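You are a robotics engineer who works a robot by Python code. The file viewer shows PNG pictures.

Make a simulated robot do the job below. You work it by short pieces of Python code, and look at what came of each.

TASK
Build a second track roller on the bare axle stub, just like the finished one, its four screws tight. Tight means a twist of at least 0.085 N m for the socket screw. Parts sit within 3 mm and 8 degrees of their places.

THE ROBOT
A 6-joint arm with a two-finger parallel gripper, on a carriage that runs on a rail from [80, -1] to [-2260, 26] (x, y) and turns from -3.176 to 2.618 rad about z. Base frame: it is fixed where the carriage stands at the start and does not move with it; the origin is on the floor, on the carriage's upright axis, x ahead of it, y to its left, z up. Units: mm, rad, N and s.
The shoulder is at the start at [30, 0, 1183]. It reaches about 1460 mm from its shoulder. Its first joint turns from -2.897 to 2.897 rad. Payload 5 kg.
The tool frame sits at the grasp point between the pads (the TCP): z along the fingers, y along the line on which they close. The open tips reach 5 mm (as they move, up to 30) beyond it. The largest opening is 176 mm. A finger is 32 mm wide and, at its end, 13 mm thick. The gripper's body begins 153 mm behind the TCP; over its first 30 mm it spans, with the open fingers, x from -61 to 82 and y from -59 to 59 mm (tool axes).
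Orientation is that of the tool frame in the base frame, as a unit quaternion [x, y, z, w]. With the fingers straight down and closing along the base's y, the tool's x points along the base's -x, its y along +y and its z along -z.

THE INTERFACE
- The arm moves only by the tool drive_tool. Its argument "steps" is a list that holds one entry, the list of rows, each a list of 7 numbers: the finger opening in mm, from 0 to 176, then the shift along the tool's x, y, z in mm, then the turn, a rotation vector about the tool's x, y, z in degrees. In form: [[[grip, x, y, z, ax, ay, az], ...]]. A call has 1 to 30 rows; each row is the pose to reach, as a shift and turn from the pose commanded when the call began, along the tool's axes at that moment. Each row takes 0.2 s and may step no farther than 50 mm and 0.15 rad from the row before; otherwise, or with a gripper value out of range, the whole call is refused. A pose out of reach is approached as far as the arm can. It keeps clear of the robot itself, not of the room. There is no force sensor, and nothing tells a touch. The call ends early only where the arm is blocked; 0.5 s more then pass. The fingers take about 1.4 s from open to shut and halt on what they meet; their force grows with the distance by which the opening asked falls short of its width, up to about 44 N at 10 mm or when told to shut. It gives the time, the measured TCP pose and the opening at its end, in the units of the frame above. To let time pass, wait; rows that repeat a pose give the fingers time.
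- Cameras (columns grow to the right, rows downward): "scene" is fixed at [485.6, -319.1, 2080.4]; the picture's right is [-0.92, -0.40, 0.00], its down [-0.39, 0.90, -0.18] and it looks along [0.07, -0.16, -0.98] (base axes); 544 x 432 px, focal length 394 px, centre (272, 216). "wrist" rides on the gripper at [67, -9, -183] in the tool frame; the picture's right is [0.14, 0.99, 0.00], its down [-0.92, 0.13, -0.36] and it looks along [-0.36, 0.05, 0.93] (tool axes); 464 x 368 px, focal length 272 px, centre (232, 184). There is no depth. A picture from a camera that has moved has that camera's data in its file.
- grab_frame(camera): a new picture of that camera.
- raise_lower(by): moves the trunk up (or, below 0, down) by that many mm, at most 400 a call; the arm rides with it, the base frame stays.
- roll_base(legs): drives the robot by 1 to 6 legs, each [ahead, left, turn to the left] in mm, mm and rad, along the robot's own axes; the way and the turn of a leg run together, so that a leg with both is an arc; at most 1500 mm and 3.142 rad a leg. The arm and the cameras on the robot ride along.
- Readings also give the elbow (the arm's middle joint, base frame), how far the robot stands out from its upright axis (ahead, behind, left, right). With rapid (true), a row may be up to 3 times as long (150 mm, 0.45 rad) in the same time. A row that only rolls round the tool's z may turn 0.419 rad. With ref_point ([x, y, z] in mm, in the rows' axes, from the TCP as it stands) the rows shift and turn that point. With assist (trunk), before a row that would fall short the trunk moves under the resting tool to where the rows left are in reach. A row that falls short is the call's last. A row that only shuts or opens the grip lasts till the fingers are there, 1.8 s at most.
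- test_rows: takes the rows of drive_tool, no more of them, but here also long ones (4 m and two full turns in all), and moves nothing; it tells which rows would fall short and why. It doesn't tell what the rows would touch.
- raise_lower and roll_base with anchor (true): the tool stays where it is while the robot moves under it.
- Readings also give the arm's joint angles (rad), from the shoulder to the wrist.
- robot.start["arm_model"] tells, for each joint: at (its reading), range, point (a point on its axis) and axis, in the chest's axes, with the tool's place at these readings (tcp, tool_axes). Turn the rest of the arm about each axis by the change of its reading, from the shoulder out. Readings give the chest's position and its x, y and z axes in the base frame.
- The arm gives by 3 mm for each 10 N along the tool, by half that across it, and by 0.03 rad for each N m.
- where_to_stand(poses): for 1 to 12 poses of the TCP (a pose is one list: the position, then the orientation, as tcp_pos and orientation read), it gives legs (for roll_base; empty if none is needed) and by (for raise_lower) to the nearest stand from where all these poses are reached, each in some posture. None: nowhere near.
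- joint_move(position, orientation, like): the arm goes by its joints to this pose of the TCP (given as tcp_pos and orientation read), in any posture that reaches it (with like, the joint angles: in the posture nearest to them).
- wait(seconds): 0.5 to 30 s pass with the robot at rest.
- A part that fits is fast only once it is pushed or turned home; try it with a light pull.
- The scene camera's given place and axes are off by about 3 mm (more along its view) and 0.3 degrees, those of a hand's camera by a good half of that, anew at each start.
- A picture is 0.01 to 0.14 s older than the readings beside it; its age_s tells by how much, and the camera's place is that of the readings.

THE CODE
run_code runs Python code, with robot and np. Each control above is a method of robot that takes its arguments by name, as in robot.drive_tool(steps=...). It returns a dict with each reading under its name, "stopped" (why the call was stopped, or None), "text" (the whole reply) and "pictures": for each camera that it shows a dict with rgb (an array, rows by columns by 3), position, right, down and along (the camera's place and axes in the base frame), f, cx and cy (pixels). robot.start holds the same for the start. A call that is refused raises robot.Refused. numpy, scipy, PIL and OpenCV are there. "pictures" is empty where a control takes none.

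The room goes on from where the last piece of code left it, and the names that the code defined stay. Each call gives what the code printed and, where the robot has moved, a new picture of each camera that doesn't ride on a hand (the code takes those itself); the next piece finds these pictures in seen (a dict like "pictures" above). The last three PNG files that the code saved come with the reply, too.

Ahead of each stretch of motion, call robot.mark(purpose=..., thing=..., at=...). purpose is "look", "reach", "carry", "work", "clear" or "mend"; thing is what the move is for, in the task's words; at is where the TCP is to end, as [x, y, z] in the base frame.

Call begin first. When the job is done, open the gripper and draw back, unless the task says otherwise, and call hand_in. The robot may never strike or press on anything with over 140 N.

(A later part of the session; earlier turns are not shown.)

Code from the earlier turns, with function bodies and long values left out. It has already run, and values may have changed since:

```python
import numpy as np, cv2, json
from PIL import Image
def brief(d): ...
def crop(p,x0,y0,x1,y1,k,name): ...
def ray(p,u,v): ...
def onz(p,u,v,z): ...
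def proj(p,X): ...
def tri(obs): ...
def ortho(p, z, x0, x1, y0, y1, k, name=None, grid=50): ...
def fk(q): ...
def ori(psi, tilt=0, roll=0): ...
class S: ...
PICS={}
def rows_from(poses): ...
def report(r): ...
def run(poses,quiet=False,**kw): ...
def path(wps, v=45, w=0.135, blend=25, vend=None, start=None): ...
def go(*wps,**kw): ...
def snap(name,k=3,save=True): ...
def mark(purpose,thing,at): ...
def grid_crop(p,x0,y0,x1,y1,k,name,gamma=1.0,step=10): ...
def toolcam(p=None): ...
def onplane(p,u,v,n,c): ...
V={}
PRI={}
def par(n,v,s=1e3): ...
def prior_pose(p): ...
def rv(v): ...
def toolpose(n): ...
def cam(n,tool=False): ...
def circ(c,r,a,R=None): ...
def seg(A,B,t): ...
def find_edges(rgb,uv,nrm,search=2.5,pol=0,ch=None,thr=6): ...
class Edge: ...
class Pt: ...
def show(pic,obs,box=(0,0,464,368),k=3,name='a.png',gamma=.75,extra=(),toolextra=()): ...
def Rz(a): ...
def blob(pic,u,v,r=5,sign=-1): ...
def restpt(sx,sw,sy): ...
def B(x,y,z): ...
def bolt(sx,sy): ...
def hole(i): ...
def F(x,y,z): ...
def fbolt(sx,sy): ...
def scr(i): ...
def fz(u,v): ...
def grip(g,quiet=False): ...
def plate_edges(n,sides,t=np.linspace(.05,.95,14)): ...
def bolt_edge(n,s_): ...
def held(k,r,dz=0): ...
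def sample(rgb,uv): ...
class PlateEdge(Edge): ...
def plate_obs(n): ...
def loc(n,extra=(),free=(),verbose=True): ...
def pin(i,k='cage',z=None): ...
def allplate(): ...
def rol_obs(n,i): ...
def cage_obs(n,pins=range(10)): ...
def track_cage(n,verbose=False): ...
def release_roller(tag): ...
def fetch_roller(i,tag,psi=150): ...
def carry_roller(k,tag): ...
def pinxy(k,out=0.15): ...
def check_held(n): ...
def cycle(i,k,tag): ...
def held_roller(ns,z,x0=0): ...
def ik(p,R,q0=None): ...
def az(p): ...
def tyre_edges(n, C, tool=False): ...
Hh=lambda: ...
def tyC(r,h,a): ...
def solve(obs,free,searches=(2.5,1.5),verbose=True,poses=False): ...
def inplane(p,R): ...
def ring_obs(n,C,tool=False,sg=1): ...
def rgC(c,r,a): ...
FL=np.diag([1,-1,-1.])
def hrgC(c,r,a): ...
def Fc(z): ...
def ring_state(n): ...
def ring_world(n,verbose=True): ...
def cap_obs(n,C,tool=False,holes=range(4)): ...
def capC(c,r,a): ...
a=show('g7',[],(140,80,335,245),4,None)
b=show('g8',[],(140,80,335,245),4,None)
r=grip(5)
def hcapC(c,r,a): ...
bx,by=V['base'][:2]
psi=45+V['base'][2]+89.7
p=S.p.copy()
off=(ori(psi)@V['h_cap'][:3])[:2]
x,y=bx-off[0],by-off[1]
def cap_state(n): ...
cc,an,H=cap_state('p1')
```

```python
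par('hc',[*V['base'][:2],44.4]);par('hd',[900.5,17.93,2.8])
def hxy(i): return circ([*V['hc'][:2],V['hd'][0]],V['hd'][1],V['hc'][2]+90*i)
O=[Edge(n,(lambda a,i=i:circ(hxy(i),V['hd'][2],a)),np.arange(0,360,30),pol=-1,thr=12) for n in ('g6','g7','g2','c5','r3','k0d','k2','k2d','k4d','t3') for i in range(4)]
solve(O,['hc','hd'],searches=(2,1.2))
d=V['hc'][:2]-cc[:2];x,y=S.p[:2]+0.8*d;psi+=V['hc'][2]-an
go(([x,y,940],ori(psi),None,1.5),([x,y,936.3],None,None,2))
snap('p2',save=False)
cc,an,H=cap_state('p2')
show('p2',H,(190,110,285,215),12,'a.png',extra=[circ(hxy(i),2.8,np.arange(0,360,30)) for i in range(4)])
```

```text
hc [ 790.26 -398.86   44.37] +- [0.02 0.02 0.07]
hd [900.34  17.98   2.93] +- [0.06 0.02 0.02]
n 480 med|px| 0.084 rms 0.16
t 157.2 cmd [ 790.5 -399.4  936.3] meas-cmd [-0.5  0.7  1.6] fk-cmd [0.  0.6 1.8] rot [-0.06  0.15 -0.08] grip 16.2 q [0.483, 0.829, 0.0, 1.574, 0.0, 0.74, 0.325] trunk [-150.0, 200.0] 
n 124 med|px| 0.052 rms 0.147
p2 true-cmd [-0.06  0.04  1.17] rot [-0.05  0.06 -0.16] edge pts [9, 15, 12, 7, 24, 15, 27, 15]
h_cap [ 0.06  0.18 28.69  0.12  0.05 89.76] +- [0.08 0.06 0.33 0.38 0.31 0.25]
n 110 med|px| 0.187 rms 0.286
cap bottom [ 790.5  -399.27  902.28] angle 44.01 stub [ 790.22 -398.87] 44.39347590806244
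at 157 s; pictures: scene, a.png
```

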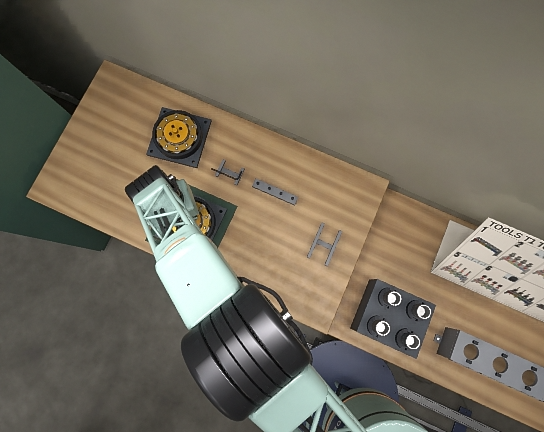

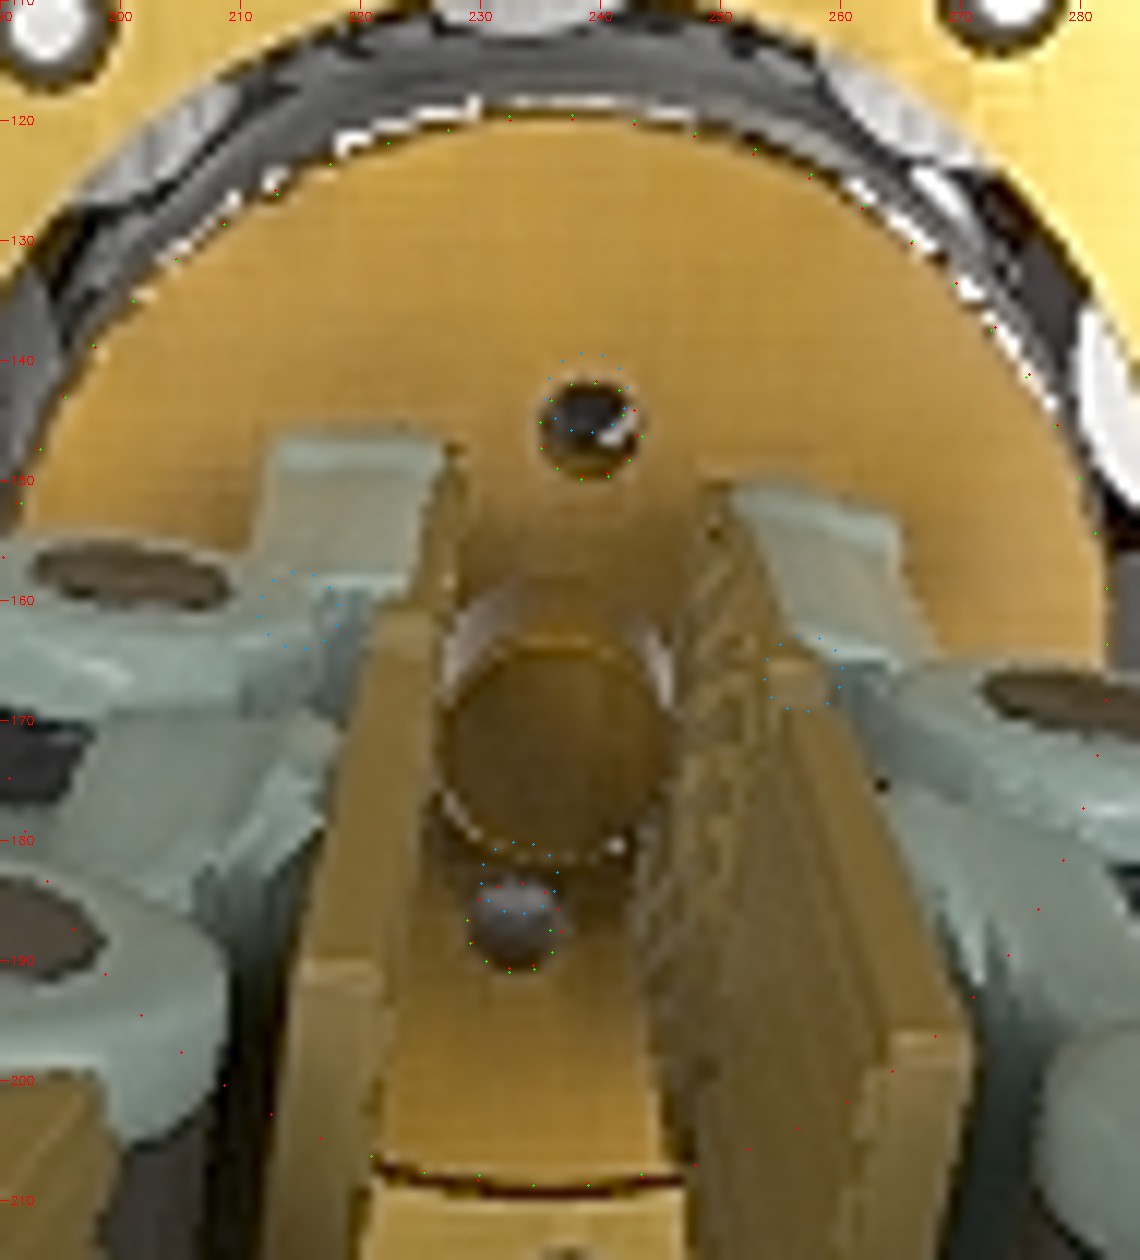

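```python
x,y=S.p[:2]+[-0.2,0.35];psi+=0.2
run([(np.array([x,y,937.2]),ori(psi),S.g),(np.array([x,y,937.2]),ori(psi),S.g)])
snap('p3',save=False)
cc,an,H=cap_state('p3')
```

```text
t 157.7 cmd [ 790.3 -399.1  937.2] meas-cmd [-0.3  0.4  0.6] fk-cmd [0.2 0.3 0.9] rot [ 0.11 -0.04  0.23] grip 16.2 q [0.483, 0.829, 0.0, 1.574, 0.0, 0.74, 0.316] trunk [-150.0, 200.0] 
n 127 med|px| 0.06 rms 0.105
p3 true-cmd [-0.23  0.21  0.24] rot [ 0.04  0.02 -0.2 ] edge pts [9, 15, 13, 8, 24, 15, 28, 15]
h_cap [ 0.1   0.18 28.59  0.09  0.03 89.83] +- [0.08 0.06 0.33 0.38 0.31 0.26]
n 109 med|px| 0.168 rms 0.307
cap bottom [ 790.14 -398.66  902.35] angle 44.11 stub [ 790.22 -398.87] 44.39347590806244
at 158 s; pictures: scene
```

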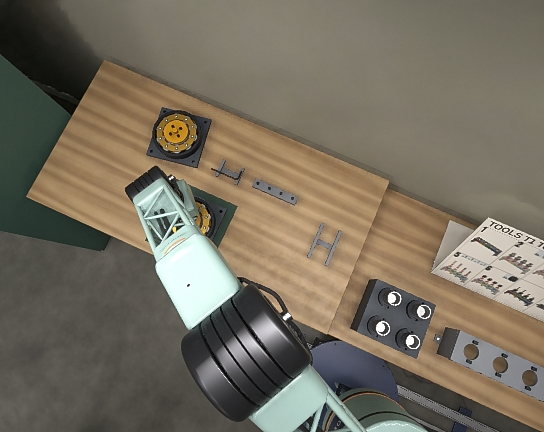

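```python
par('strip',[587.6,-596.6,-0.5]);par('stripd',[863,75,15])
def ST(x,y,z): return np.array([*V['strip'][:2],z])+Rz(V['strip'][2])@np.array([x,y,0])
def stc(sx,sy,zb=False): return lambda: ST(sx*V['stripd'][1],sy*V['stripd'][2],V['tab'][0] if zb else V['stripd'][0])
SO=[Pt('k0',stc(1,1),(65.2,256.7),sig=.5),Pt('k0',stc(1,-1),(43,264.8),sig=.6),Pt('k0',stc(1,1,1),(72.2,249.3),sig=.5),Pt('g0',stc(-1,1),(1197/3,480/3),sig=.6),Pt('g0',stc(-1,1,1),(1170/3,467/3),sig=.6),
    Pt('w1',stc(-1,-1),(220,58.5),sig=.6),Pt('w1',stc(-1,1),(246.8,60),sig=.6),Pt('w1',stc(1,-1),(214.2,193),sig=.6),Pt('w1',stc(1,1),(236.5,194),sig=.6),Pt('w3',stc(1,-1),(207.8,41),sig=.5),Pt('r0',stc(1,-1),(642/3,108/3),sig=.6)]
solve(SO,['strip','stripd'],searches=(0,))
for i in range(4): par('s%d'%i,scr(i)()[:2],1)
par('sz',[875])
SO2=[Pt(n,(lambda i=i:np.array([*V['s%d'%i],V['sz'][0]])),uv,sig=.4) for n,i,uv in [('w1',0,(225.6,185.1)),('w1',1,(227.6,151.7)),('w1',2,(229.9,114.9)),('w1',3,(232.2,74.4)),('w3',0,(190.1,13.2)),('k0',0,(38,256.3)),('k0',1,(11.7,223.4)),('g0',3,(412.8,186.7)),('g0',2,(451.8,206))]]
solve(SO2,['sz','s0','s1','s2','s3'],searches=(0,))
ex=lambda i:[circ([*V['s%d'%i],V['sz'][0]],5,np.arange(0,360,20)),circ([*V['s%d'%i],V['sz'][0]-6],5,np.arange(0,360,20)),circ([*V['s%d'%i],V['stripd'][0]],3.3,np.arange(0,360,30))]
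a=show('k0',SO,(0,200,80,270),9,None,.55,extra=ex(0)+ex(1));b=show('g0',SO,(384,160,464,230),9,None,.55,extra=ex(2)+ex(3));Image.fromarray(np.hstack([a,b])).save('a.png')
print(V['tab'])
```

```text
strip [ 587.99 -596.57   -0.61] +- [0.21 0.18 0.16]
stripd [862.29  74.85  13.76] +- [0.44 0.2  0.2 ]
n 22 med|px| 0.237 rms 0.325
sz [874.15] +- [0.26]
s0 [ 647.49 -597.03] +- [0.22 0.21]
s1 [ 607.58 -597.03] +- [0.28 0.33]
s2 [ 567.77 -596.29] +- [0.31 0.26]
s3 [ 528.17 -595.63] +- [0.28 0.3 ]
n 18 med|px| 0.115 rms 0.197
[849.7100613]
at 158 s; pictures: a.png
```

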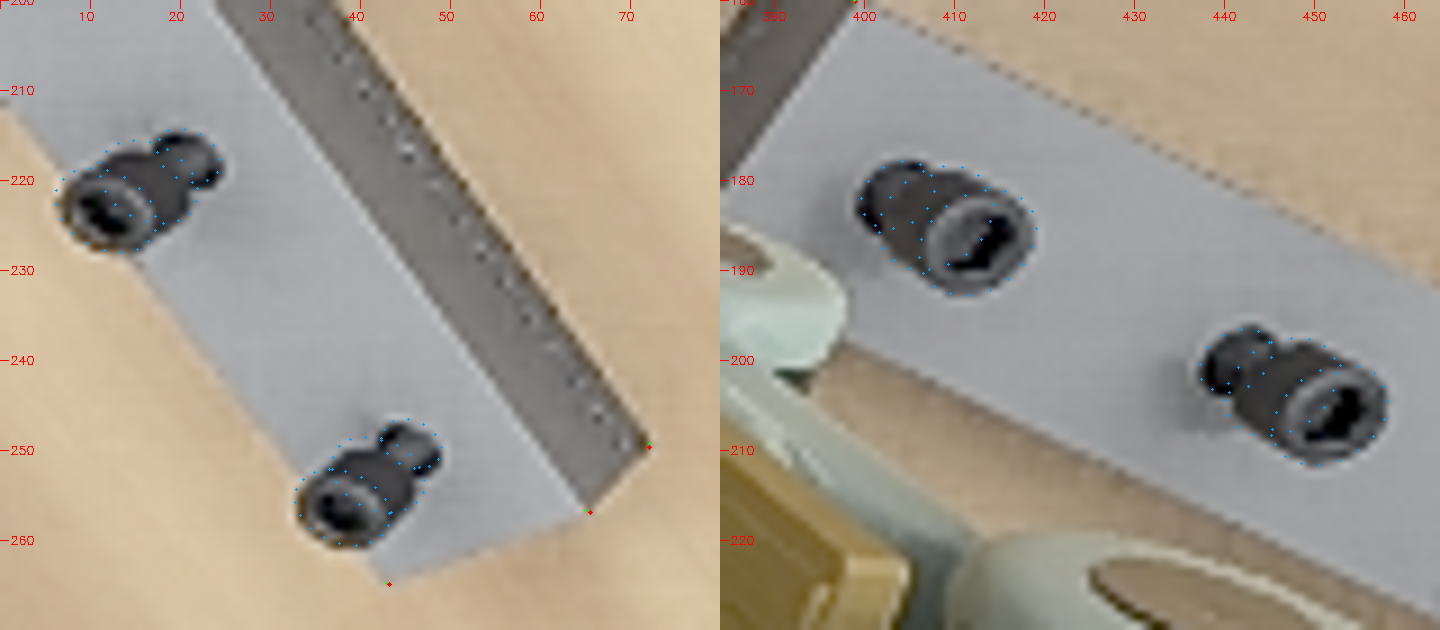

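```python
p=S.p.copy()
mark('clear','cap of the track roller',p+[0,0,20])
run([(p,S.R,21),(p+[0,0,.5],S.R,21),(p+[0,0,1],S.R,21)],quiet=True)
go((p+[0,0,5],None,22,4),(p+[0,0,24],None,24,14))
snap('p4',save=False);loc('p4')
V['cap'][:]=[790.2,-398.7,44.2];par('cap',V['cap'],[3,3,5]);par('capd',[908.8,38,3.26],[5,.03,.05])
CP=cap_obs('p4',capC,holes=[1]);solve(CP,['cap','capd'],searches=(2,1.2))
a=show('p4',CP,(180,100,295,215),6,None)
E_OFF=8.
psi=V['hc'][2]+270+180-360;R0=ori(psi);x,y=V['s0']-E_OFF*R0[:2,0]
mark('reach','first socket screw',[x,y,893.5])
go((S.p+[-25,-35,2],None,22,40),([x+8,y+12,922],R0,22,42),([x,y,916],None,22,12),([x,y,906],None,22,7))
snap('s1',save=False)
b=grid_crop(PICS['s1'],205,125,274,194,10,None,.6)
Image.fromarray(np.hstack([a,b])).save('a.png')
```

```text
t 160.6 cmd [ 790.3 -399.1  961.2] meas-cmd [-0.7  0.9 -0.1] fk-cmd [-0.9  0.9 -0.4] rot [-0.04 -0.11  0.23] grip 23.8 q [0.483, 0.803, 0.0, 1.573, 0.0, 0.764, 0.314] trunk [-150.0, 200.0] 
n 134 med|px| 0.056 rms 0.096
p4 true-cmd [-0.98  0.13 -0.76] rot [-0.03 -0.08  0.14] edge pts [9, 15, 14, 13, 25, 15, 28, 15]
cap [ 790.39 -398.6    44.16] +- [0.12 0.1  0.6 ]
capd [908.16  38.     3.27] +- [0.47 0.03 0.05]
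n 50 med|px| 0.145 rms 0.214
t 163.0 cmd [ 653.1 -602.8  906. ] meas-cmd [-0.7 -0.2 -0.2] fk-cmd [-1.2 -0.9  0. ] rot [-0.15 -0.06 -0.02] grip 22.5 q [0.77, 0.871, 0.0, 1.562, -0.002, 0.707, 0.031] trunk [-150.0, 200.0]
at 163 s; pictures: scene, a.png
```

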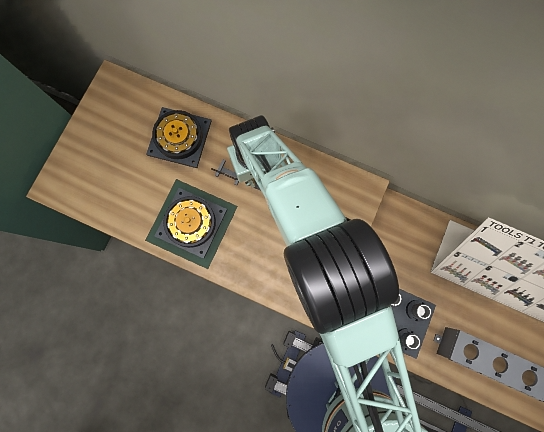

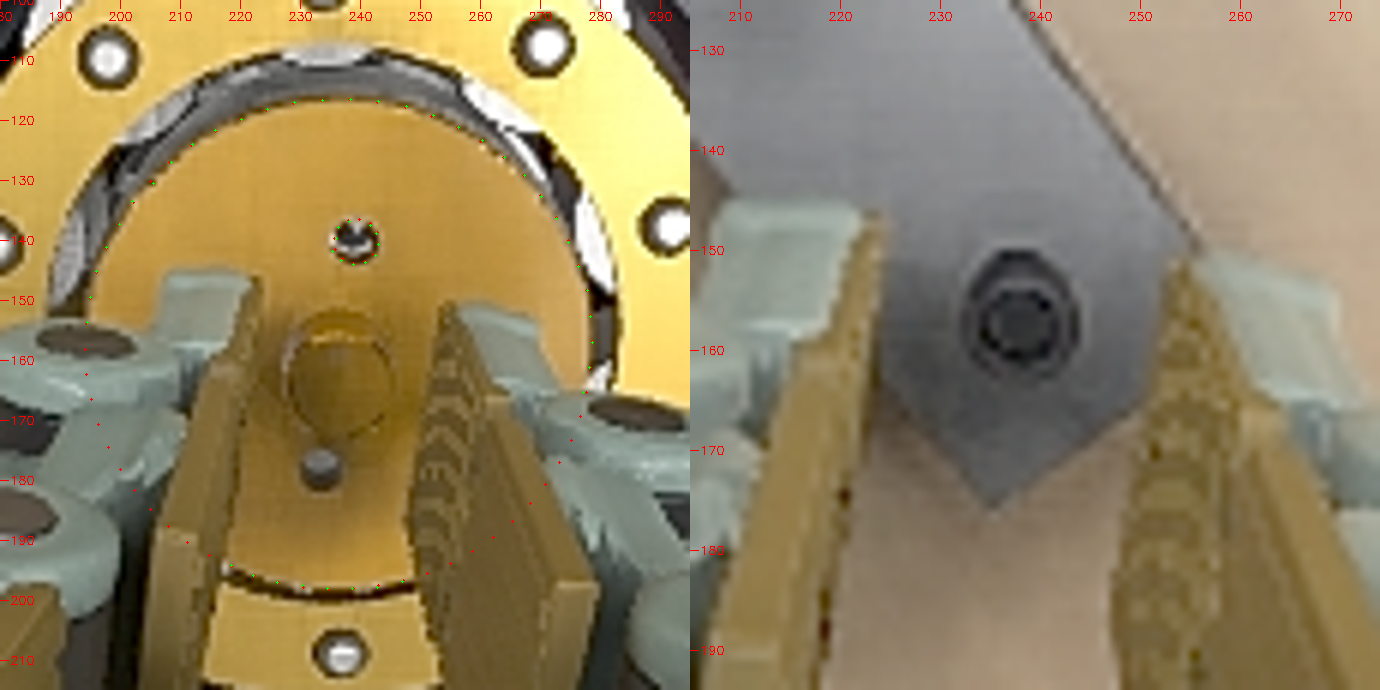

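```python
def head_obs(n,k,tool=False,psi=None):
    # outline of a screw head seen from the camera side
    a0=0 if tool else psi;sg=-1 if tool else 1;dz=6 if tool else -6
    return [Edge(n,lambda a:circ(V[k][:3],5,a0+a),np.arange(105,256,15),pol=-sg,tool=tool,thr=5),Edge(n,lambda a:circ(V[k][:3]+[0,0,dz*.93],5,a0+a),np.arange(-75,76,15),pol=-sg,tool=tool,thr=5)]
par('sw',[*V['s0'],874.2],[2,2,.05]);O=head_obs('s1','sw',psi=psi);solve(O,['sw'],searches=(2,1.2))
t,R=toolpose('s1');print('in tool',R.T@(V['sw']-t),t-S.p)
tc=cam('s1',True);print('tip',onplane(tc,224,146.1,[1,0,0],16.2),onplane(tc,253.5,150.5,[1,0,0],16.2))
x,y=V['sw'][:2]-E_OFF*R0[:2,0]+[.2,.2]
go(([x,y,893.8],None,21,5))
r=grip(0);snap('s2',save=False)
a=show('s1',O,(205,125,274,194),10,None,.6);b=grid_crop(PICS['s2'],205,125,274,194,10,None,.6)
Image.fromarray(np.hstack([a,b])).save('a.png')
```

```text
sw [ 648.2  -597.37  874.2 ] +- [0.12 0.12 0.05]
n 20 med|px| 0.157 rms 0.236
in tool [ 7.31976741  0.91820975 31.51014503] [-0.45028859 -0.43766076 -0.27724119]
tip [ 16.2        -11.75740186  28.06261473] [16.2        11.89905895 26.89881751]
t 164.0 cmd [ 654.  -602.9  893.8] meas-cmd [ 0.1  0.2 -0.2] fk-cmd [-0.1 -0.3 -0.6] rot [-0.15 -0.06 -0.02] grip 21.5 q [0.768, 0.887, 0.0, 1.559, -0.002, 0.696, 0.031] trunk [-150.0, 200.0] 
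t 164.8 cmd [ 654.  -602.9  893.8] meas-cmd [ 0.2 -0.  -0.5] fk-cmd [ 0.2 -0.5 -0.6] rot [-0.15 -0.06 -0.02] grip 9.0 q [0.768, 0.887, 0.0, 1.559, -0.002, 0.695, 0.031] trunk [-150.0, 200.0]
at 165 s; pictures: scene, a.png
```

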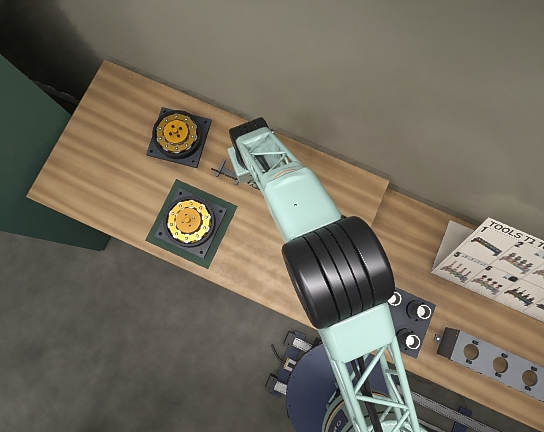

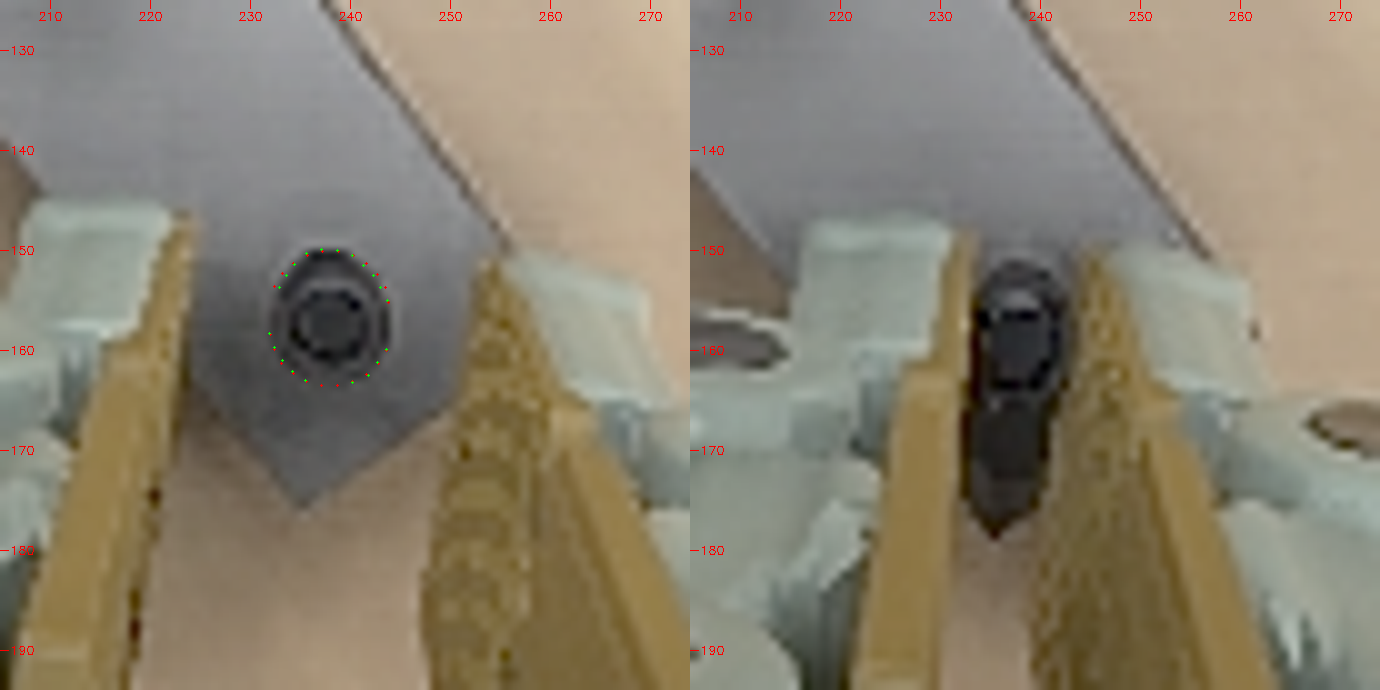

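```python
def holexy(i): return 0.5*circ([*V['hc'][:2],0],17.97,V['hc'][2]+90*i)[:2]+0.5*circ([*V['cap'][:2],0],17.97,V['hc'][2]+90*i)[:2]
p=S.p.copy();x,y=holexy(3)-(R0@[8,0.15,0])[:2]
mark('carry','first socket screw',[x,y,941])
go((p+[0,0,16],None,None,6),(p+[15,20,66],None,None,34),([x-8,y-11,972],None,None,42),([x,y,967],None,None,12),([x,y,954],None,None,6))
snap('s3',save=False);t,R=loc('s3')
par('hs',[8,.15,19.3],[2,.3,.3])
def scr_pts(): return [circ(V['hs'],5,np.arange(0,360,20)),circ(V['hs']+[0,0,6],5,np.arange(-90,91,20)),circ(V['hs']+[0,0,22],3,np.arange(-90,91,30))]
a=show('s3',[],(210,125,270,185),12,None,.7);b=show('s3',[],(210,125,270,185),12,None,.7,toolextra=scr_pts(),extra=[circ([*holexy(3),908.6],3.26,np.arange(0,360,20))])
Image.fromarray(np.hstack([a,b])).save('a.png')
```

```text
t 168.1 cmd [ 808.4 -417.4  954. ] meas-cmd [-0.9 -1.3  0.7] fk-cmd [ 0.4  1.2 -0.1] rot [-0.15 -0.06 -0.02] grip 9.0 q [0.49, 0.841, 0.0, 1.501, -0.003, 0.799, 0.309] trunk [-150.0, 200.0] 
n 109 med|px| 0.046 rms 0.189
s3 true-cmd [-0.03  0.3  -0.41] rot [-0.08 -0.03 -0.08] edge pts [9, 15, 11, 5, 24, 15, 18, 12]
at 168 s; pictures: scene, a.png
```

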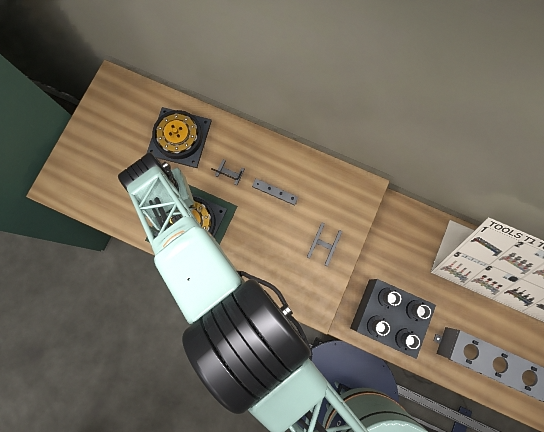

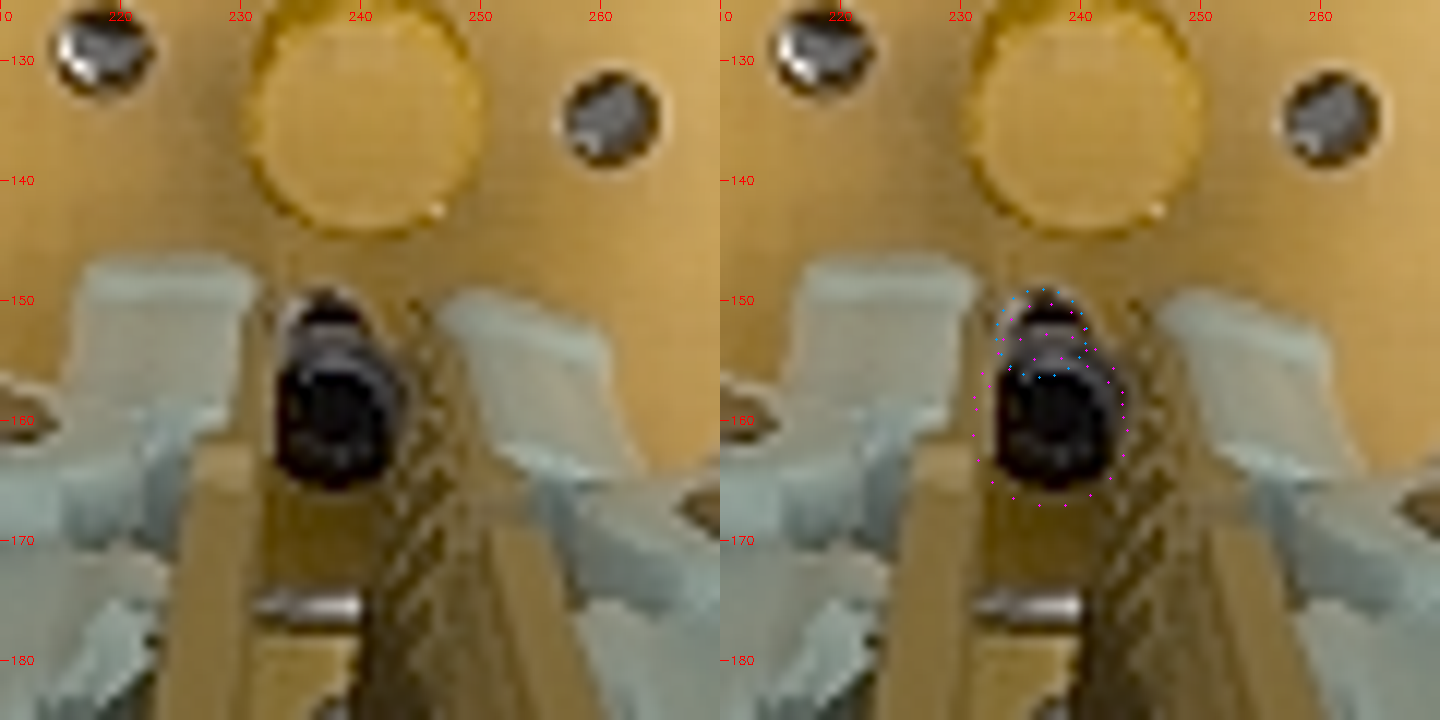

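```python
def prof(n,u0,u1,v0,v1):
    a=PICS[n]['rgb'][v0:v1,u0:u1].astype(float).mean(1);print(n,' '.join('%d:%d/%d'%(v0+i,r[0],r[2]) for i,r in enumerate(a)))
for n in ('s1','s2','s3'): prof(n,236,239,146,170)
tc=cam('s3',True)
for xx in (8,8.6):
    print(xx,{k:proj(tc,np.array(P)).round(1) for k,P in dict(far=[xx-5,.15,19.8],neartop=[xx+4.5,.15,19.3],nearbot=[xx+5,.15,25.3],sock=[xx,.15,19.3],shank_at_strip=[xx+3,.15,31.3],tip=[xx+3,.15,40.6]).items()})
c=cam('s1');t,R=toolpose('s1');xx=R[:,0]
print({k:proj(c,V['sw']+a*xx+[0,0,b]).round(1) for k,(a,b) in dict(far=(-5,-.5),neartop=(4.5,0),nearbot=(5,-6),sock=(0,0),shank=(3,-12)).items()})
```

```text
s1 146:81/84 147:74/78 148:81/83 149:87/89 150:8/10 151:20/22 152:29/32 153:54/57 154:14/17 155:18/21 156:15/17 157:16/17 158:17/18 159:20/20 160:4/5 161:19/19 162:28/28 163:30/30 164:35/35 165:34/34 166:37/37 167:41/42 168:42/43 169:43/43
s2 146:73/76 147:69/71 148:70/72 149:62/64 150:68/69 151:28/28 152:26/26 153:20/22 154:50/54 155:46/49 156:2/4 157:11/13 158:12/15 159:12/16 160:13/15 161:15/15 162:15/14 163:2/2 164:14/14 165:8/7 166:10/8 167:10/8 168:10/9 169:10/9
s3 146:109/27 147:109/29 148:111/48 149:67/33 150:21/8 151:2/0 152:64/54 153:44/36 154:47/45 155:55/56 156:0/1 157:4/3 158:5/3 159:5/4 160:4/3 161:4/1 162:19/15 163:12/8 164:4/0 165:12/0 166:55/18 167:49/3 168:49/0 169:52/3
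8 {'far': array([236.6, 167. ]), 'neartop': array([238.4, 155.5]), 'nearbot': array([238.3, 152.9]), 'sock': array([237.5, 161.1]), 'shank_at_strip': array([237.8, 153.4]), 'tip': array([237.6, 150.6])}
8.6 {'far': array([236.7, 166.2]), 'neartop': array([238.5, 154.8]), 'nearbot': array([238.4, 152.2]), 'sock': array([237.6, 160.3]), 'shank_at_strip': array([237.9, 152.7]), 'tip': array([237.7, 149.9])}
{'far': array([237.2, 163.4]), 'neartop': array([238.9, 152.5]), 'nearbot': array([238.8, 150.1]), 'sock': array([238.1, 157.8]), 'shank': array([238.3, 150.6])}
at 168 s; pictures: none, as the robot has not moved
```

```python
t,R=toolpose('s3');V['hs'][:]=[8.75,.15,19.3];tip=t+R@(V['hs']+[0,0,22]);d=holexy(3)-tip[:2];print(tip,d)
e=(t-S.p)[:2];x,y=S.p[:2]+d+0.3*e
go(([x,y,952],None,None,1.5),([x,y,947],None,None,2),([x,y,940],None,None,2.5))
snap('s4',save=False);t,R=loc('s4');print('tip',t+R@(V['hs']+[0,0,22]),'hole',holexy(3))
prof('s4',236,239,146,170)
def cap_now(n,holes):
    par('cap',V['cap'],[3,3,5]);par('capd',[908.6,38,3.26],[.3,.03,.05])
    CP=cap_obs(n,capC,holes=holes);solve(CP,['cap','capd'],searches=(2,1.2));return CP
CP=cap_now('s4',[0,1,2])
show('s4',CP,(180,75,295,190),9,'a.png',.7,toolextra=scr_pts())
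```

```text
[ 802.37016483 -410.79158887  912.27310181] [ 0.5190579  -0.78387558]
t 169.9 cmd [ 808.9 -418.1  940. ] meas-cmd [ 1.4 -0.5  0.2] fk-cmd [ 0.1 -0.2 -0.2] rot [-0.15 -0.06 -0.02] grip 9.0 q [0.492, 0.857, 0.0, 1.501, -0.003, 0.784, 0.309] trunk [-150.0, 200.0] 
n 102 med|px| 0.049 rms 0.231
s4 true-cmd [ 0.44 -0.11 -0.03] rot [-0.1  -0.01 -0.07] edge pts [9, 15, 12, 6, 23, 15, 16, 6]
tip [ 803.33662755 -411.91130955  898.65776043] hole [ 802.88922273 -411.57546445]
s4 146:61/8 147:105/39 148:100/34 149:99/34 150:104/47 151:39/5 152:60/44 153:44/42 154:42/45 155:54/57 156:0/1 157:3/3 158:4/4 159:4/4 160:5/4 161:2/0 162:18/15 163:10/7 164:8/5 165:3/0 166:14/3 167:15/1 168:15/0 169:14/0
cap [ 790.29 -398.65   44.71] +- [0.06 0.06 0.27]
capd [908.51  37.99   3.28] +- [0.23 0.03 0.04]
n 81 med|px| 0.181 rms 0.278
at 170 s; pictures: scene, a.png
```

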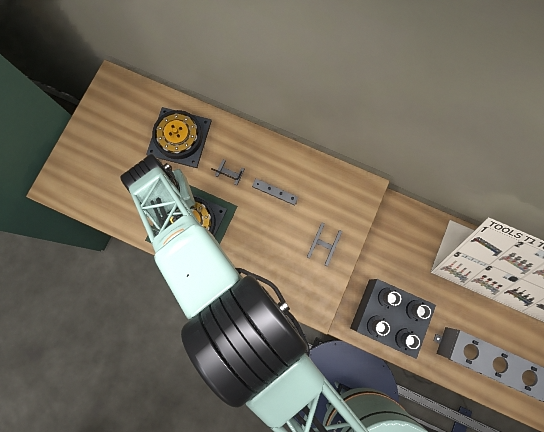

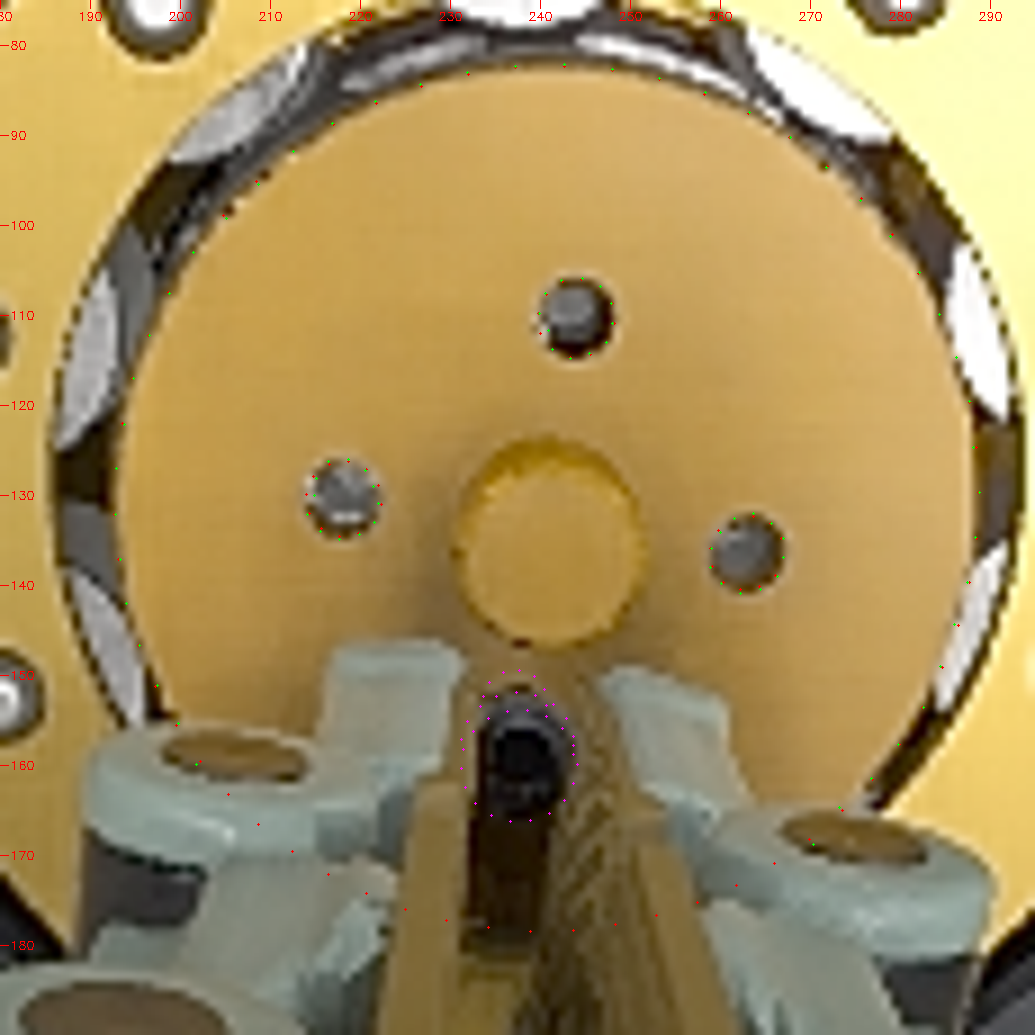

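```python
x,y=S.p[:2]+[-.25,.2]
go(([x,y,936.8],None,None,1.6))
snap('s5',save=False);t,R=loc('s5');print('tip',t+R@(V['hs']+[0,0,22]),'hole',holexy(3))
prof('s5',236,239,146,170)
```

```text
t 170.8 cmd [ 808.6 -417.9  936.8] meas-cmd [-0.  -1.3  0.6] fk-cmd [ 1.1 -0.8  1.2] rot [-0.15 -0.06 -0.02] grip 9.0 q [0.492, 0.859, 0.0, 1.501, -0.003, 0.78, 0.309] trunk [-150.0, 200.0] 
n 100 med|px| 0.065 rms 0.24
s5 true-cmd [ 0.43 -0.51  0.07] rot [-0.1  -0.05 -0.06] edge pts [8, 15, 12, 6, 24, 15, 15, 5]
tip [ 803.0956795  -412.11024632  895.55732664] hole [ 802.83946081 -411.60030898]
s5 146:114/25 147:113/36 148:102/35 149:96/31 150:96/33 151:99/49 152:54/28 153:42/36 154:37/39 155:53/55 156:2/3 157:6/6 158:6/6 159:6/6 160:6/6 161:5/4 162:18/15 163:8/6 164:9/6 165:5/1 166:9/2 167:9/1 168:9/1 169:8/0
at 171 s; pictures: scene
```

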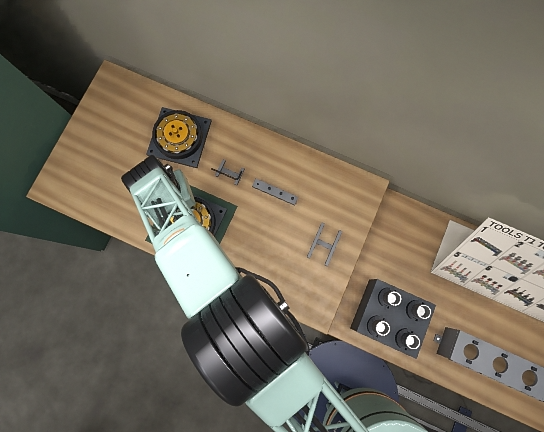

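```python
def release_screw(tag):
    p=S.p.copy();mark('clear','socket screw',p+[0,0,20])
    run([(p,S.R,15),(p+[0,0,.3],S.R,15),(p+[0,0,.8],S.R,15)],quiet=True)
    snap(tag+'r',save=False);loc(tag+'r',verbose=False);prof(tag+'r',236,239,146,170)
def fetch_screw(i,psi,tag):
    R0=ori(psi);x,y=V['s%d'%i]-E_OFF*R0[:2,0];p=S.p.copy();u=np.array([x,y])-p[:2];L=np.linalg.norm(u);u/=L
    mark('reach','socket screw',[x,y,893.8])
    go((p+[0,0,22],None,16,12),([*(p[:2]+u*(L-14)),925],R0,22,42),([x,y,918],None,22,12),([x,y,906],None,22,7))
    snap(tag+'a',save=False)
    par('sw',[*V['s%d'%i],874.2],[2,2,.05]);O=head_obs(tag+'a','sw',psi=psi);solve(O,['sw'],searches=(2.5,1.2))
    t,R=toolpose(tag+'a');print('in tool',R.T@(V['sw']-t),t-S.p)
    return show(tag+'a',O,(205,125,274,194),7,None,.6)
release_screw('s0')
a=grid_crop(PICS['s0r'],205,125,274,194,7,None,.6)
psi=V['hc'][2]+180
b=fetch_screw(1,psi,'s1')
Image.fromarray(np.hstack([a,b])).save('a.png')
```

```text
s0r true-cmd [ 0.6  -0.03 -0.3 ] rot [-0.07 -0.05 -0.03] edge pts [10, 15, 14, 8, 23, 15, 18, 5]
s0r 146:134/29 147:102/12 148:92/20 149:92/30 150:90/32 151:92/46 152:55/31 153:41/35 154:52/53 155:64/66 156:4/6 157:10/13 158:10/12 159:11/12 160:11/12 161:12/12 162:4/4 163:5/4 164:23/20 165:14/5 166:21/5 167:22/1 168:24/2 169:26/3
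t 176.2 cmd [ 613.3 -591.4  906. ] meas-cmd [ 0.5  0.1 -0.9] fk-cmd [ 0.7  1.1 -0.7] rot [ 0.09 -0.21  0.19] grip 21.7 q [0.792, 0.833, 0.0, 1.662, 0.005, 0.646, -1.574] trunk [-150.0, 200.0] 
sw [ 607.82 -596.61  874.2 ] +- [0.11 0.12 0.05]
n 20 med|px| 0.122 rms 0.177
in tool [ 8.23678705  0.42903278 31.15355156] [ 0.63599049  0.25698476 -0.62679866]
at 176 s; pictures: scene, a.png
```

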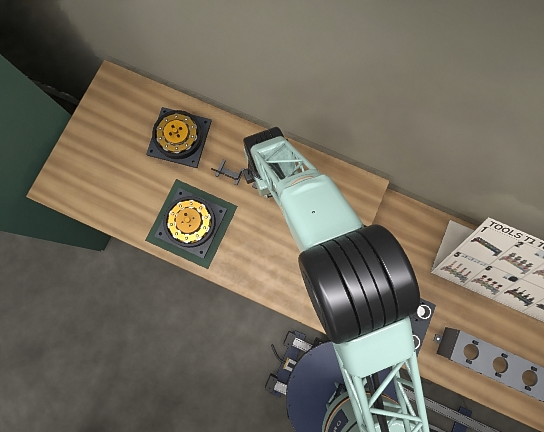

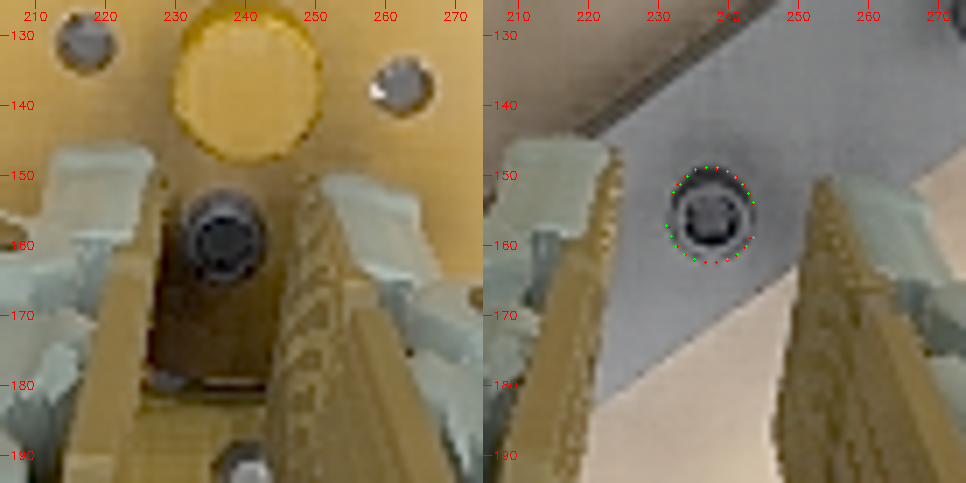

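```python
def grip_and_carry(hole_i,psi,tag,psi_pick=None):
    R0=ori(psi);x,y=V['sw'][:2]-(E_OFF-.4)*S.R[:2,0]
    go(([x,y,893.8],None,21,5),)
    r=grip(0,quiet=True);snap(tag+'b',save=False);assert 7<r['grip_width']<11.5,r['grip_width']
    z=toolpose(tag+'b')[0][2]-874.2
    p=S.p.copy();x,y=holexy(hole_i)-(R0@[8.2,0.15,0])[:2];u=np.array([x,y])-p[:2];L=np.linalg.norm(u);u/=L
    mark('carry','socket screw',[x,y,937])
    go((p+[0,0,16],None,None,6),([*(p[:2]+u*25),962],None,None,34),([*(p[:2]+u*(L-14)),974],R0,None,42),([x,y,969],None,None,12),([x,y,954.5],None,None,6))
    snap(tag+'c',save=False);t,R=loc(tag+'c',verbose=False)
    par('hs',[8.3,.15,z],[2,.05,.05]);n=tag+'c'
    O=[Edge(n,lambda a:circ(V['hs']+[0,0,.5],5,a),np.arange(150,211,10),tool=True,pol=1,ch=[1,0,0],thr=4),Edge(n,lambda a:circ(V['hs'],3.05,a),np.arange(-40,41,10),tool=True,pol=1,thr=4)]
    for o in O:
        solve([o],['hs'],searches=(2,1.2),verbose=False);print('x from one edge',V['hs'].round(2),int(o.ok.sum()))
    solve(O,['hs'],searches=(2,1.2),verbose=False)
    tip=t+R@(V['hs']+[0,0,22]);print('hs',V['hs'].round(2),'tip',tip.round(2),'hole',holexy(hole_i).round(2))
    return np.hstack([show(n,[],(210,125,270,185),10,None,.7),show(n,O,(210,125,270,185),10,None,.7,toolextra=scr_pts(),extra=[circ([*holexy(hole_i),908.6],3.26,np.arange(0,360,20))])])
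Image.fromarray(grip_and_carry(0,psi,'s1')).save('a.png')
```

```text
t 177.3 cmd [ 613.3 -591.3  893.8] meas-cmd [ 0.  -1.2 -0.9] fk-cmd [-0.5 -0.1  0.6] rot [ 0.09 -0.21  0.19] grip 21.7 q [0.794, 0.845, 0.0, 1.665, 0.005, 0.63, -1.576] trunk [-150.0, 200.0] 
t 181.8 cmd [ 809.1 -380.6  954.5] meas-cmd [ 1.3 -0.5 -1. ] fk-cmd [ 1.2  0.4 -1.3] rot [0.17 0.19 0.19] grip 9.4 q [0.454, 0.826, 0.0, 1.539, 0.002, 0.782, -1.232] trunk [-150.0, 200.0] 
s1c true-cmd [ 0.99  0.32 -0.86] rot [0.14 0.16 0.15] edge pts [22, 10, 9, 15, 10, 3, 17, 15]
x from one edge [ 7.47  0.15 19.1 ] 7
x from one edge [ 7.44  0.16 19.1 ] 8
hs [ 7.45  0.16 19.1 ] tip [ 804.54 -385.25  912.53] hole [ 803.12 -386.19]
at 182 s; pictures: scene, a.png
```

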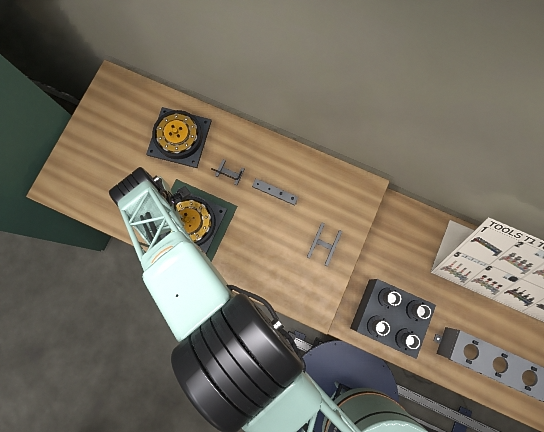

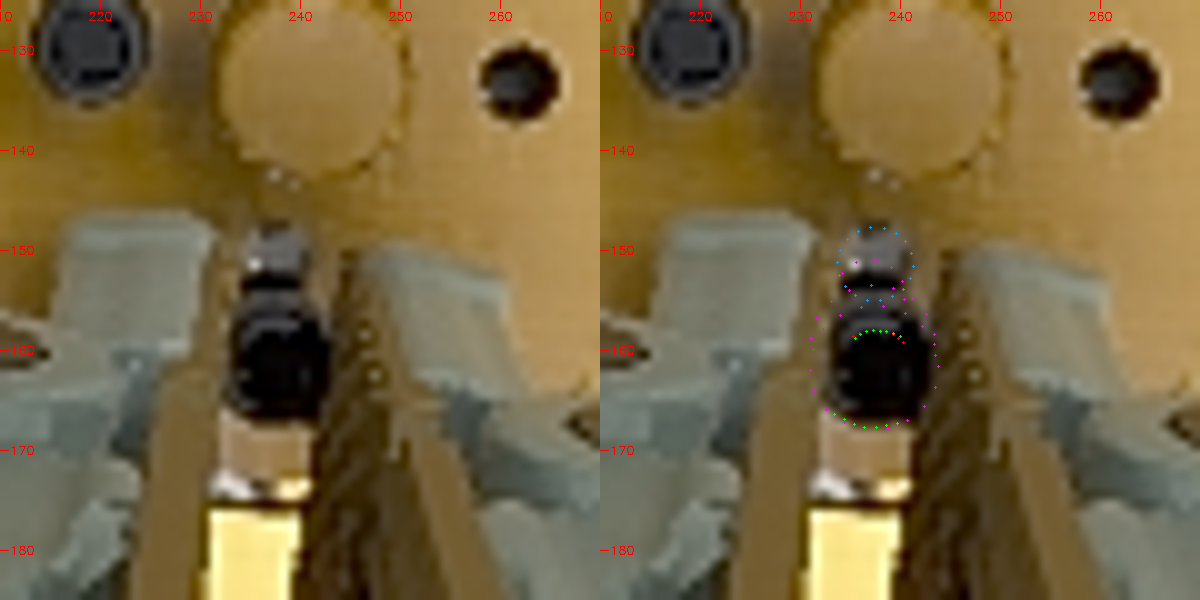

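```python
def insert_screw(hole_i,tag):
    t,R=toolpose(tag+'c');tip=t+R@(V['hs']+[0,0,22]);d=holexy(hole_i)-tip[:2];e=(t-S.p)[:2];x,y=S.p[:2]+d+0.35*e
    zt=895.4+22+V['hs'][2]+.2
    go(([x,y,953],None,None,1.3),([x,y,948],None,None,1.8),([x,y,zt],None,None,2.5))
    snap(tag+'d',save=False);t,R=loc(tag+'d',verbose=False);print('tip',(t+R@(V['hs']+[0,0,22])).round(2),'hole',holexy(hole_i).round(2))
    prof(tag+'c',236,239,150,170);prof(tag+'d',236,239,150,170)
    im=show(tag+'d',[],(195,110,285,190),6,None,.7,toolextra=scr_pts()[:1])
    if t[2]-zt>1.6: Image.fromarray(im).save('a.png');raise RuntimeError('not down')
    return im
a=insert_screw(0,'s1')
Image.fromarray(a).save('a.png')
```

```text
t 184.0 cmd [ 808.  -381.4  936.7] meas-cmd [1.3 0.1 1.6] fk-cmd [ 0.9 -0.1  1.1] rot [0.17 0.19 0.19] grip 9.4 q [0.456, 0.84, 0.0, 1.548, 0.002, 0.757, -1.234] trunk [-150.0, 200.0] 
s1d true-cmd [0.56 0.24 0.75] rot [0.13 0.14 0.13] edge pts [22, 8, 9, 15, 11, 4, 16, 15]
tip [ 803.04 -386.16  896.35] hole [ 803.12 -386.19]
s1c 150:65/59 151:65/59 152:9/6 153:0/0 154:40/37 155:32/30 156:18/18 157:41/43 158:3/3 159:0/0 160:1/0 161:2/1 162:1/0 163:1/1 164:0/0 165:3/0 166:3/0 167:52/12 168:130/68 169:123/50
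s1d 150:60/4 151:60/14 152:59/18 153:55/25 154:50/36 155:36/35 156:30/32 157:57/60 158:0/1 159:0/0 160:1/0 161:2/1 162:0/0 163:0/0 164:1/0 165:0/0 166:1/0 167:23/10 168:67/48 169:59/38
at 184 s; pictures: scene, a.png
```

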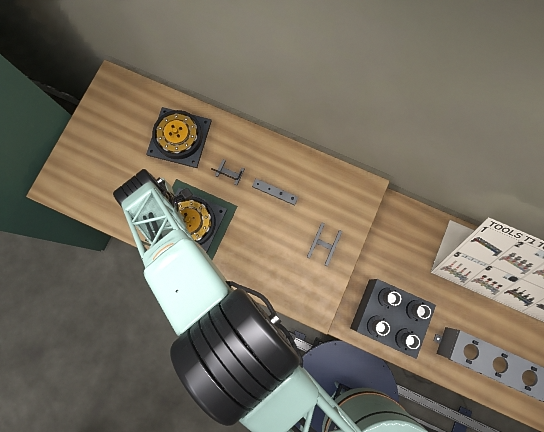

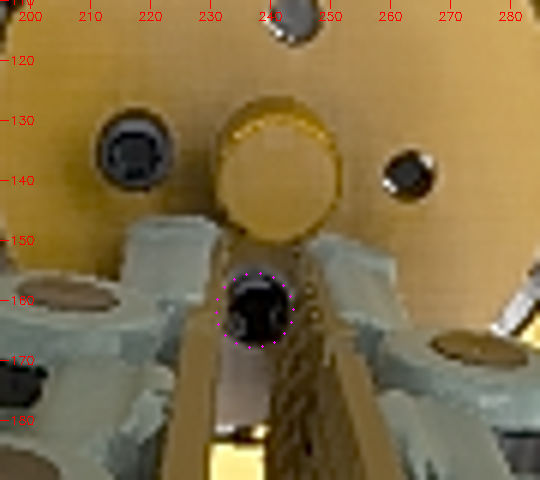

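```python
release_screw('s1')
b=fetch_screw(2,270,'s2')
Image.fromarray(b).save('b.png')
psi=V['hc'][2]+270
Image.fromarray(grip_and_carry(1,psi,'s2')).save('a.png')
```

```text
s1r true-cmd [ 0.84  0.1  -0.15] rot [0.02 0.07 0.11] edge pts [23, 7, 10, 15, 13, 9, 14, 15]
s1r 146:107/22 147:105/21 148:109/33 149:48/0 150:60/12 151:59/14 152:58/16 153:56/23 154:34/18 155:24/20 156:41/42 157:56/59 158:11/13 159:9/11 160:11/13 161:12/13 162:12/13 163:19/19 164:0/0 165:9/8 166:18/11 167:32/15 168:89/62 169:82/51
t 188.5 cmd [ 567.8 -588.3  906. ] meas-cmd [0.1 0.5 0. ] fk-cmd [-0.2  0.2  0. ] rot [0.08 0.08 0.  ] grip 21.2 q [0.831, 0.799, 0.0, 1.749, 0.003, 0.595, -2.402] trunk [-150.0, 200.0] 
sw [ 567.77 -596.38  874.2 ] +- [0.12 0.14 0.05]
n 18 med|px| 0.112 rms 0.31
in tool [ 8.62806934  0.12963422 31.34736684] [ 0.15022668  0.48861649 -0.4413656 ]
t 189.4 cmd [ 567.8 -588.8  893.8] meas-cmd [ 1.   0.2 -0.1] fk-cmd [ 0.8 -0.5  0. ] rot [ 0.16 -0.    0.  ] grip 21.2 q [0.831, 0.815, 0.0, 1.747, 0.003, 0.581, -2.402] trunk [-150.0, 200.0] 
t 193.6 cmd [ 772.1 -379.9  954.5] meas-cmd [-1.  -0.4 -0.1] fk-cmd [-0.8 -0.5 -0.8] rot [ 0.15  0.06 -0.02] grip 9.9 q [0.475, 0.784, 0.0, 1.639, 0.003, 0.721, -2.822] trunk [-150.0, 200.0] 
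s2c true-cmd [-0.58  0.39 -0.32] rot [0.12 0.03 0.  ] edge pts [18, 15, 23, 10, 10, 15, 11, 4]
x from one edge [ 7.59  0.15 19.49] 7
x from one edge [ 9.2   0.15 19.49] 9
hs [ 9.21  0.15 19.49] tip [ 777.81 -386.16  912.67] hole [ 777.71 -385.91]
at 194 s; pictures: scene, b.png, a.png
```

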